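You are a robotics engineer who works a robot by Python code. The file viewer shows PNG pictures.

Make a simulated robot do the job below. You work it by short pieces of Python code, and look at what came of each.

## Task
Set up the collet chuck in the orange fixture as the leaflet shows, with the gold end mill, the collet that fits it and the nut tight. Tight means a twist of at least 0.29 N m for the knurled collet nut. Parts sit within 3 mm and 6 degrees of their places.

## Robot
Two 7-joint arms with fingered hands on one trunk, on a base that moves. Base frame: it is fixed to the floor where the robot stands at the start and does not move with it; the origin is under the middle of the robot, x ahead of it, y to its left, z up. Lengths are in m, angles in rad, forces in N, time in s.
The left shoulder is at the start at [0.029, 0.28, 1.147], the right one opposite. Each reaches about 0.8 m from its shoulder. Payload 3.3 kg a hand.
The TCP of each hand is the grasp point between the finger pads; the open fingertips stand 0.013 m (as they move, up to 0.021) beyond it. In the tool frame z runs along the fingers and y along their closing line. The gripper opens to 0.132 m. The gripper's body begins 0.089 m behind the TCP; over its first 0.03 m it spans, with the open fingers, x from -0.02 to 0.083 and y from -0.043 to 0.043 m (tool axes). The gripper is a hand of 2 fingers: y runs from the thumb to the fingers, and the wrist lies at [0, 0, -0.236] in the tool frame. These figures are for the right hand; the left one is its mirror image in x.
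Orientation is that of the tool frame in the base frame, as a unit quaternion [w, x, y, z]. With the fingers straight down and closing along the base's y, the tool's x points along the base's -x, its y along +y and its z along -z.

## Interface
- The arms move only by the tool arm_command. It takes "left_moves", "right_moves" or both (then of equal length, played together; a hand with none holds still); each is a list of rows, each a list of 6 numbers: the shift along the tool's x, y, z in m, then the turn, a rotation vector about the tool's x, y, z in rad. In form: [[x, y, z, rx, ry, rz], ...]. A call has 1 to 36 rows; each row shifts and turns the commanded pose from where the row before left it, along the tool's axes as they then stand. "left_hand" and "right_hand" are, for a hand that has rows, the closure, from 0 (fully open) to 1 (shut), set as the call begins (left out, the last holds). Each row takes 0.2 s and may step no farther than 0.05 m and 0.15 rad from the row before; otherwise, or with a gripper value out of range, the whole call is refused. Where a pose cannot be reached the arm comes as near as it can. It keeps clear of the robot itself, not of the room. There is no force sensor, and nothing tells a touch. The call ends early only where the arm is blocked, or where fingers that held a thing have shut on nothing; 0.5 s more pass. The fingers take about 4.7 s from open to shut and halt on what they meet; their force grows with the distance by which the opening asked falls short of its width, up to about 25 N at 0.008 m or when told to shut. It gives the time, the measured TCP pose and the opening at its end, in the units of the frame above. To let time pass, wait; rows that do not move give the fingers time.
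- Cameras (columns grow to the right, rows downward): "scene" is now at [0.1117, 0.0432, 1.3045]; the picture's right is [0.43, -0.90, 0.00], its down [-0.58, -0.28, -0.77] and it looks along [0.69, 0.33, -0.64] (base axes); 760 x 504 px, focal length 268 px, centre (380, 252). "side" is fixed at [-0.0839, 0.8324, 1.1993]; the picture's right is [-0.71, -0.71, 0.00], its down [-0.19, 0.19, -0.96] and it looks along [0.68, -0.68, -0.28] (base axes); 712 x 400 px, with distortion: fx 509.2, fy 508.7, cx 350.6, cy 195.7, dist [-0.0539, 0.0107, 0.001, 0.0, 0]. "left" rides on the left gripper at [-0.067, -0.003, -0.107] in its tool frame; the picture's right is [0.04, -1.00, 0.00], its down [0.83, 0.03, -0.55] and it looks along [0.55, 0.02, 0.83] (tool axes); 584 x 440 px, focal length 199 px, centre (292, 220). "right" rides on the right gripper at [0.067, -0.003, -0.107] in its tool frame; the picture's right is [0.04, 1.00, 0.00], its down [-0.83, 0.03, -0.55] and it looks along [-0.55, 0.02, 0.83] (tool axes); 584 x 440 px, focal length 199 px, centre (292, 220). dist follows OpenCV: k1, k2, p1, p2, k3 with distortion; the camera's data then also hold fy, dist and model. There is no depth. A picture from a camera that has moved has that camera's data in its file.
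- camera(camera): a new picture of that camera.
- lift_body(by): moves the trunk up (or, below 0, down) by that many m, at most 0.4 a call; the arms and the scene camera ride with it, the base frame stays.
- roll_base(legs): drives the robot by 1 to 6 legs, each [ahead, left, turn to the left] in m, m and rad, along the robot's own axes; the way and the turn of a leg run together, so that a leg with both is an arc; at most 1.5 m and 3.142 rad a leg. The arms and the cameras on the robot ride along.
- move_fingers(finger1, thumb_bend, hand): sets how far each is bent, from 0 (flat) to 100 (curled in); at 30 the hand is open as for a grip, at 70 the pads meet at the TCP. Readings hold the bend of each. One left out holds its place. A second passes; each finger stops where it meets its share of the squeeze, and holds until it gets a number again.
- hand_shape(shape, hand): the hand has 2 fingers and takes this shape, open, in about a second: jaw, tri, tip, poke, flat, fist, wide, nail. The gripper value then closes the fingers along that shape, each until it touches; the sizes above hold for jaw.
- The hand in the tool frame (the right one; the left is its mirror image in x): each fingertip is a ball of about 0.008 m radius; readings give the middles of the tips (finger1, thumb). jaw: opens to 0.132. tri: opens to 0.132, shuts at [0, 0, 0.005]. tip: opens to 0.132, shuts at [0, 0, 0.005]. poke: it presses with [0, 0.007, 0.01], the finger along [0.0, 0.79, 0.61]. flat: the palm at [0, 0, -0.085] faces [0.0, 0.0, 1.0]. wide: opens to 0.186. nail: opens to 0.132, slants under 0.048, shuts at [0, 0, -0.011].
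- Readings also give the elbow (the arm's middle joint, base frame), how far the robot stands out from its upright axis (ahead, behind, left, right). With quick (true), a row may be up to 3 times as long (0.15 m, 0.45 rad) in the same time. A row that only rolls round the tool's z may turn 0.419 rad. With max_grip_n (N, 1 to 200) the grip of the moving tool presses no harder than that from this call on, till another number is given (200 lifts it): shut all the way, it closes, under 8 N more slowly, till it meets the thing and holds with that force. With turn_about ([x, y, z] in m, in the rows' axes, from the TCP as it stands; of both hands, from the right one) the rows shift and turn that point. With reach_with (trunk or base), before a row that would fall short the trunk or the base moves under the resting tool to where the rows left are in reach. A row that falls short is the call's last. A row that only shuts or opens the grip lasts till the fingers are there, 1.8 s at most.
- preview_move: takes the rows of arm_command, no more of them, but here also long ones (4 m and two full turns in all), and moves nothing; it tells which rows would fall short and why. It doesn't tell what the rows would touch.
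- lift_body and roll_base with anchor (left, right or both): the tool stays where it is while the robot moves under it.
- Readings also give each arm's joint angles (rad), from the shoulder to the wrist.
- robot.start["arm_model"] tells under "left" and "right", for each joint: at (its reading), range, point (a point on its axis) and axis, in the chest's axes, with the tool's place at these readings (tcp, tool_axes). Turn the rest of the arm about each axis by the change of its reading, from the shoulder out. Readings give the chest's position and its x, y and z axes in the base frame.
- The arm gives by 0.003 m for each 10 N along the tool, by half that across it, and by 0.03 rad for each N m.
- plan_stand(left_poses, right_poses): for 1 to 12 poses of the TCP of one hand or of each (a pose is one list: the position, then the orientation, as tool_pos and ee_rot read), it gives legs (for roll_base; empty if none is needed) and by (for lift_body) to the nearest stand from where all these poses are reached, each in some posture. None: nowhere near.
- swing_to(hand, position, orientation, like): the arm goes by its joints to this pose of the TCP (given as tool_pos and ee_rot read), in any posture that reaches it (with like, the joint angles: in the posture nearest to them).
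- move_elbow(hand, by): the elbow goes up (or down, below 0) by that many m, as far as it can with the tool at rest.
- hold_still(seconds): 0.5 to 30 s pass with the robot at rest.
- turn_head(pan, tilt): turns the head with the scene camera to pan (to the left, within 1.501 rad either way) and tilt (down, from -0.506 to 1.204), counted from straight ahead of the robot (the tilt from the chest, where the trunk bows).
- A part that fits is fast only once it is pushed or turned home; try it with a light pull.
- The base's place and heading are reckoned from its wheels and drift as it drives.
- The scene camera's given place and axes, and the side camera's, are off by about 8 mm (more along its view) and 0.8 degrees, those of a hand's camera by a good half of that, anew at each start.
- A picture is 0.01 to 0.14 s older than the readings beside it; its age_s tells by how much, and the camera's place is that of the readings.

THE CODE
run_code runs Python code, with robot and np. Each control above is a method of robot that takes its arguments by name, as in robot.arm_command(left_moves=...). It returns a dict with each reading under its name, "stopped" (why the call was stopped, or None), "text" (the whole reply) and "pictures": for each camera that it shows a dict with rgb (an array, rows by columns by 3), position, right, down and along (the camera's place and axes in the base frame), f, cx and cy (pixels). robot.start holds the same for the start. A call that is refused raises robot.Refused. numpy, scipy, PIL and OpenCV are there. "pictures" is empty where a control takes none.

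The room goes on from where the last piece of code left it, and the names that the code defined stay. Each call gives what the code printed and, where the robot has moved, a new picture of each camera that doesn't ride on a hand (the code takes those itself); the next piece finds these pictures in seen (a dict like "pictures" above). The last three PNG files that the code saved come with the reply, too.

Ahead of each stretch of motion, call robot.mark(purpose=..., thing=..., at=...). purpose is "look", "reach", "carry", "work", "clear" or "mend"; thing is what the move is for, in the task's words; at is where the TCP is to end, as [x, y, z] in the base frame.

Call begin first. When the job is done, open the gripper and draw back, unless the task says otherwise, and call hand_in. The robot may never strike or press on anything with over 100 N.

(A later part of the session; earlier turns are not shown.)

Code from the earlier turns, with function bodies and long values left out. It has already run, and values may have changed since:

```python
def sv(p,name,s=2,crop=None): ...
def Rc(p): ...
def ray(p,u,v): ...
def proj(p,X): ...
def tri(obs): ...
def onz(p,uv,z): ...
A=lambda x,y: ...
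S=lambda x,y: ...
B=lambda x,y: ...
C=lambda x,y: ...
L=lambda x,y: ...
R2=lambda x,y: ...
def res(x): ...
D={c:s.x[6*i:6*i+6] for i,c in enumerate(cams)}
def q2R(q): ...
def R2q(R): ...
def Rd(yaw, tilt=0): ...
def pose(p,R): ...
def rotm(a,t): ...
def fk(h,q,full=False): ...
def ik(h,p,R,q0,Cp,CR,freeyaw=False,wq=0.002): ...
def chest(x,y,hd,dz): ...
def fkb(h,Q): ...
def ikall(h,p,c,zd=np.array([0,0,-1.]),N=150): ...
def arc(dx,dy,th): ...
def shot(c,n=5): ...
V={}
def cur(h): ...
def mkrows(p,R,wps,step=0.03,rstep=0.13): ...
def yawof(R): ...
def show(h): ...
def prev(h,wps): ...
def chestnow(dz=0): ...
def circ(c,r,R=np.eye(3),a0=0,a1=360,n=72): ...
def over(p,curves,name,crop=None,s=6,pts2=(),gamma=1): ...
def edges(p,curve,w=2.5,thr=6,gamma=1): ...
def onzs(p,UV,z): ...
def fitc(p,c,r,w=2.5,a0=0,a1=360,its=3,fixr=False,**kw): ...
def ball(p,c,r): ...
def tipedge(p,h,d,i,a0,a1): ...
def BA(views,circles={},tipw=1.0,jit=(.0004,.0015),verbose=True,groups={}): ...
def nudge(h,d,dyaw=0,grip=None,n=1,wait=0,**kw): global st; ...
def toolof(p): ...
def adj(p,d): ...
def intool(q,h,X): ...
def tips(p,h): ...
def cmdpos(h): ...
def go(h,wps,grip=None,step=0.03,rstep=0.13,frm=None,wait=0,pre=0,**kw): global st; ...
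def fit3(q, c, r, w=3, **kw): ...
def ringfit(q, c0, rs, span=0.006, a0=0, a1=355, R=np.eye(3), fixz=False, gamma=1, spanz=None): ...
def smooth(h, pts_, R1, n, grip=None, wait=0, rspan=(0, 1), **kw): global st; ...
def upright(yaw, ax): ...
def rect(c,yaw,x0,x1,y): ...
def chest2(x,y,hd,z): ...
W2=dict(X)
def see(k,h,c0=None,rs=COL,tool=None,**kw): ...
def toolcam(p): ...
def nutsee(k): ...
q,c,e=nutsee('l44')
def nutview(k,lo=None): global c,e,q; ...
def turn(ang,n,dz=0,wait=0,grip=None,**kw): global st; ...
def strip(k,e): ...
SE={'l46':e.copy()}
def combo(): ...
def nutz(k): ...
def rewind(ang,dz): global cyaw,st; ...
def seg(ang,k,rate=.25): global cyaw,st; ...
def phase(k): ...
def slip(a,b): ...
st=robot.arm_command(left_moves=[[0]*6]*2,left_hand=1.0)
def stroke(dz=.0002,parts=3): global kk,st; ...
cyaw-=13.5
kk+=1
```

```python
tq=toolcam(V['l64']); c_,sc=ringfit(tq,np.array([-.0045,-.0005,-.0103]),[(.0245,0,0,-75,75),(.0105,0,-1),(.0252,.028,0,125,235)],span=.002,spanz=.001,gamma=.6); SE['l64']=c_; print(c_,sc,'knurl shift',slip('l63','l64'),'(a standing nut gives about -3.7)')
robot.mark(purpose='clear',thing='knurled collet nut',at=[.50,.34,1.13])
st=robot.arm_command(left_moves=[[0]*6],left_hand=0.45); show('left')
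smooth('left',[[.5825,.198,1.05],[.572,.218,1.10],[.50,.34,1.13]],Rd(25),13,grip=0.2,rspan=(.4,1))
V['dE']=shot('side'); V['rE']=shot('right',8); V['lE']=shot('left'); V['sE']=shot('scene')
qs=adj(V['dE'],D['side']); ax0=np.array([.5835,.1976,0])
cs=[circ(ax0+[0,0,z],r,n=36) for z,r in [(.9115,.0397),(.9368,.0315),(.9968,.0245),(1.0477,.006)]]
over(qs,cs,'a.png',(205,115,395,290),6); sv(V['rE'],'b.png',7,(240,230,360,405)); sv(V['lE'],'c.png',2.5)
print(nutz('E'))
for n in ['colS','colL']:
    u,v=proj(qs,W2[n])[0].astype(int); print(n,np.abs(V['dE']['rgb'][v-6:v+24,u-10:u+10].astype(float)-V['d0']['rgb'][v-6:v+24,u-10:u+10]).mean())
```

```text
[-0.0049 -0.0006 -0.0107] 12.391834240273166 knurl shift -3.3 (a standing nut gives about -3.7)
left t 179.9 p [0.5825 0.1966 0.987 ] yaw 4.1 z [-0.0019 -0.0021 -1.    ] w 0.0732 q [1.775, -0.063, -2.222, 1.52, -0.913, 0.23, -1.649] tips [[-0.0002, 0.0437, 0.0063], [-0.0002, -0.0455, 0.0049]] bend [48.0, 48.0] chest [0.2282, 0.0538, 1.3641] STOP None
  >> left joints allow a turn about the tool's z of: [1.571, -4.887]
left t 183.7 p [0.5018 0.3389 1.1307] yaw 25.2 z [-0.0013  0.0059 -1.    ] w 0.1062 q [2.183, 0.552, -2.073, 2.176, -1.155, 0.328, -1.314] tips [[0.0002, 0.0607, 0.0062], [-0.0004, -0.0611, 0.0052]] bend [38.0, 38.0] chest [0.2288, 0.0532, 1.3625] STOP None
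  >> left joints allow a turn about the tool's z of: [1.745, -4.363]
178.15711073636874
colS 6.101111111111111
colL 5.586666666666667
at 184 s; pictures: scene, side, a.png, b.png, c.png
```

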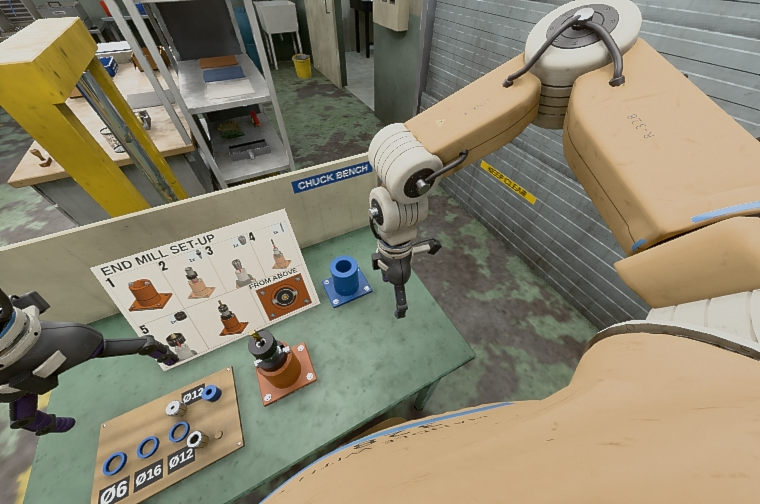

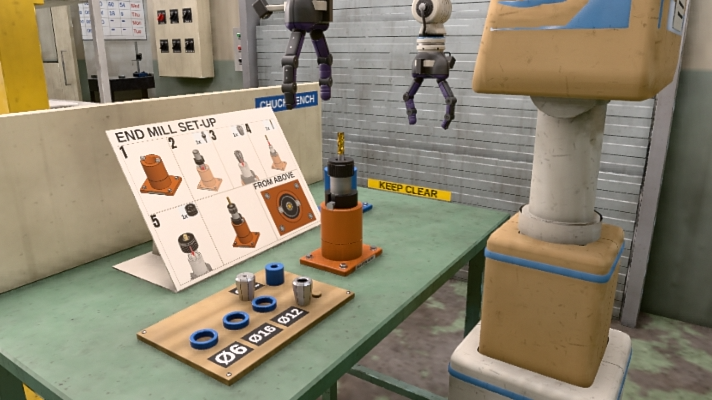

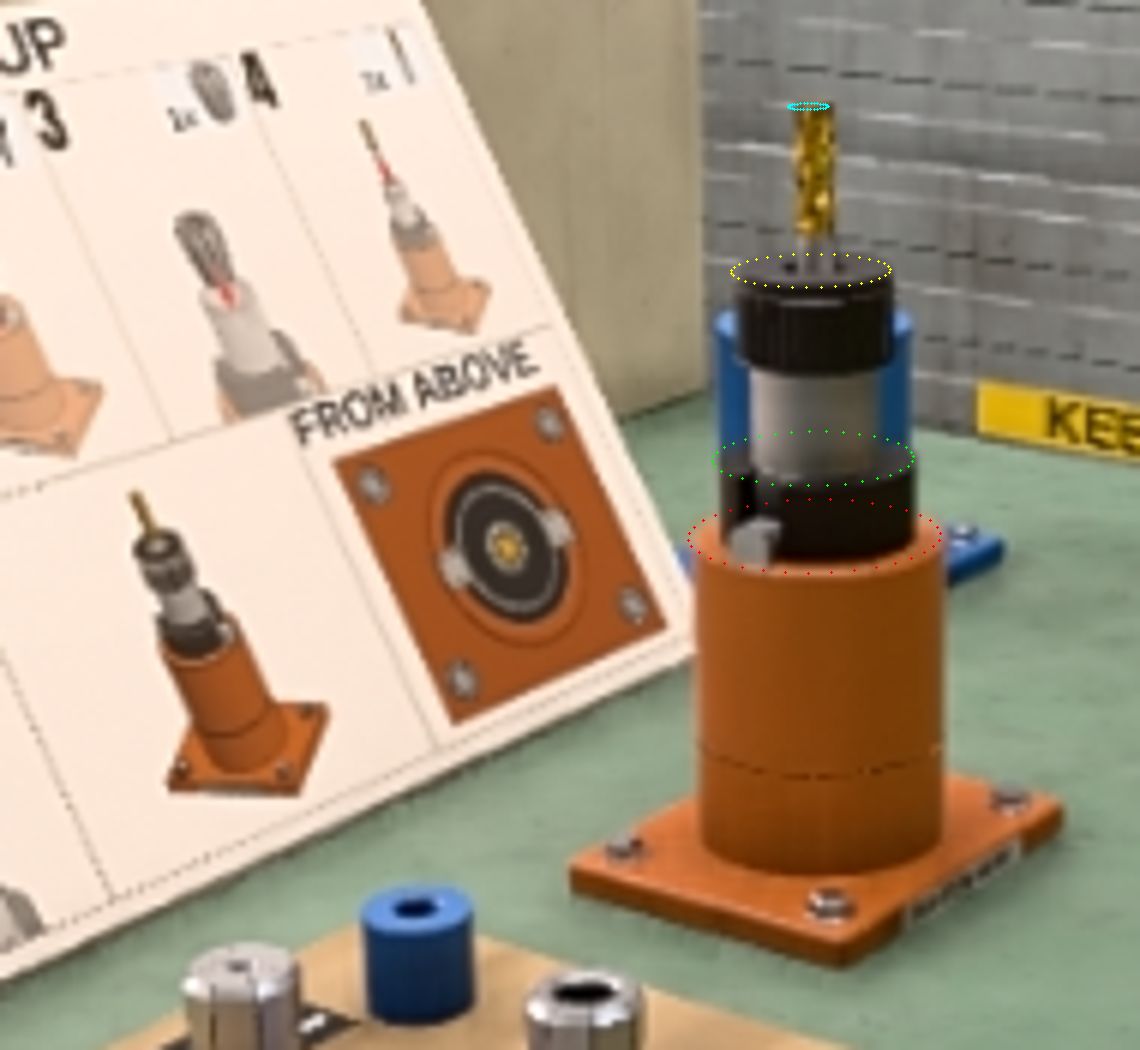

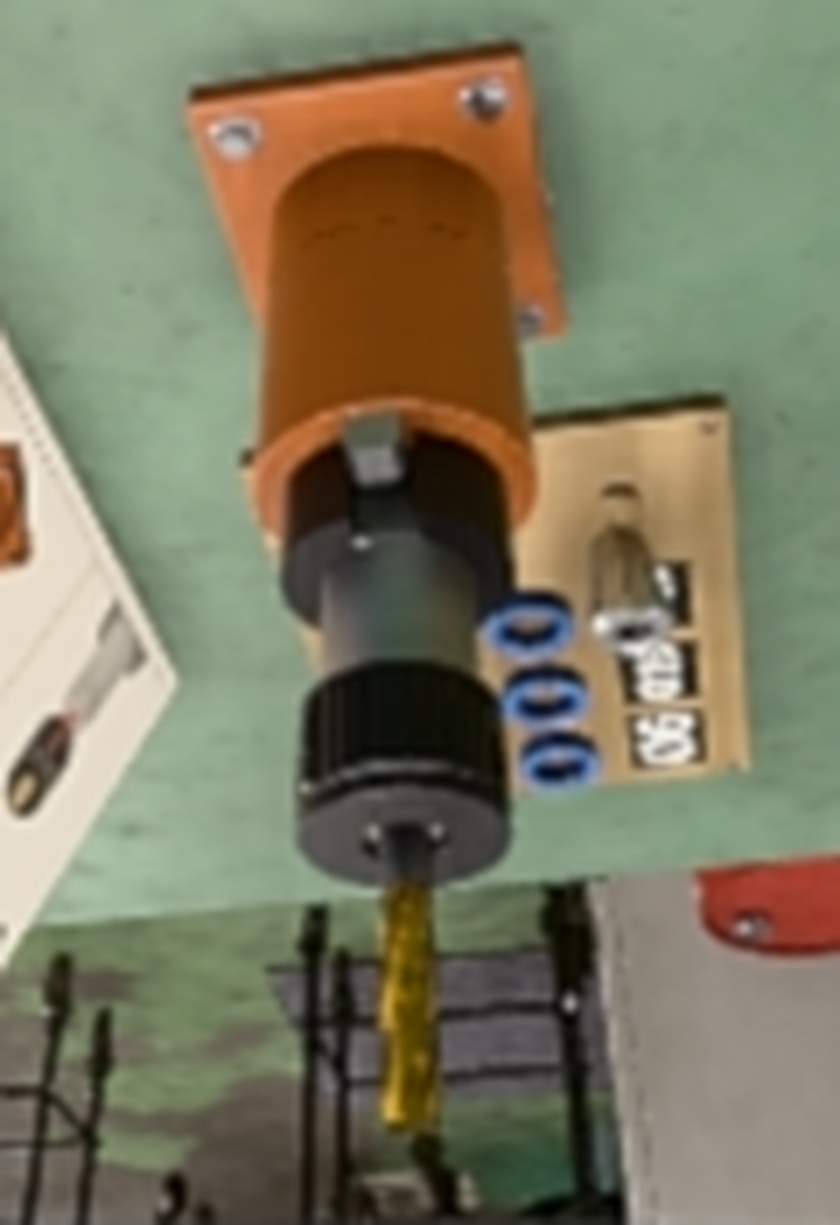

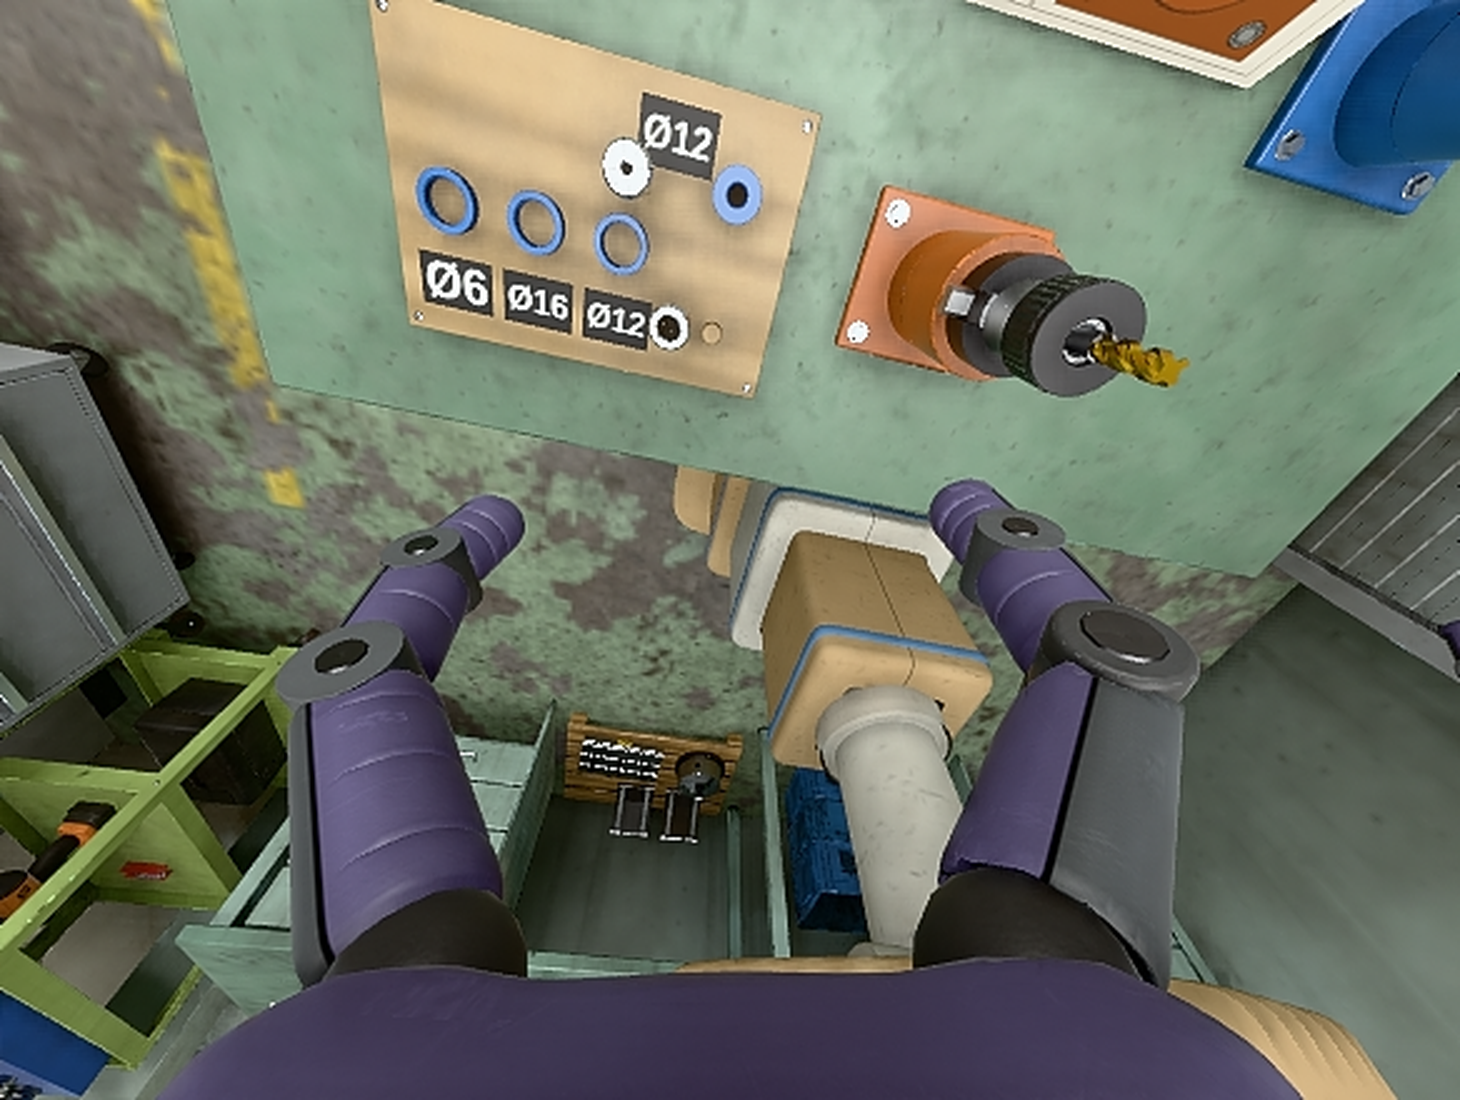

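Request:
hand_in()

```text
Handed in.
```

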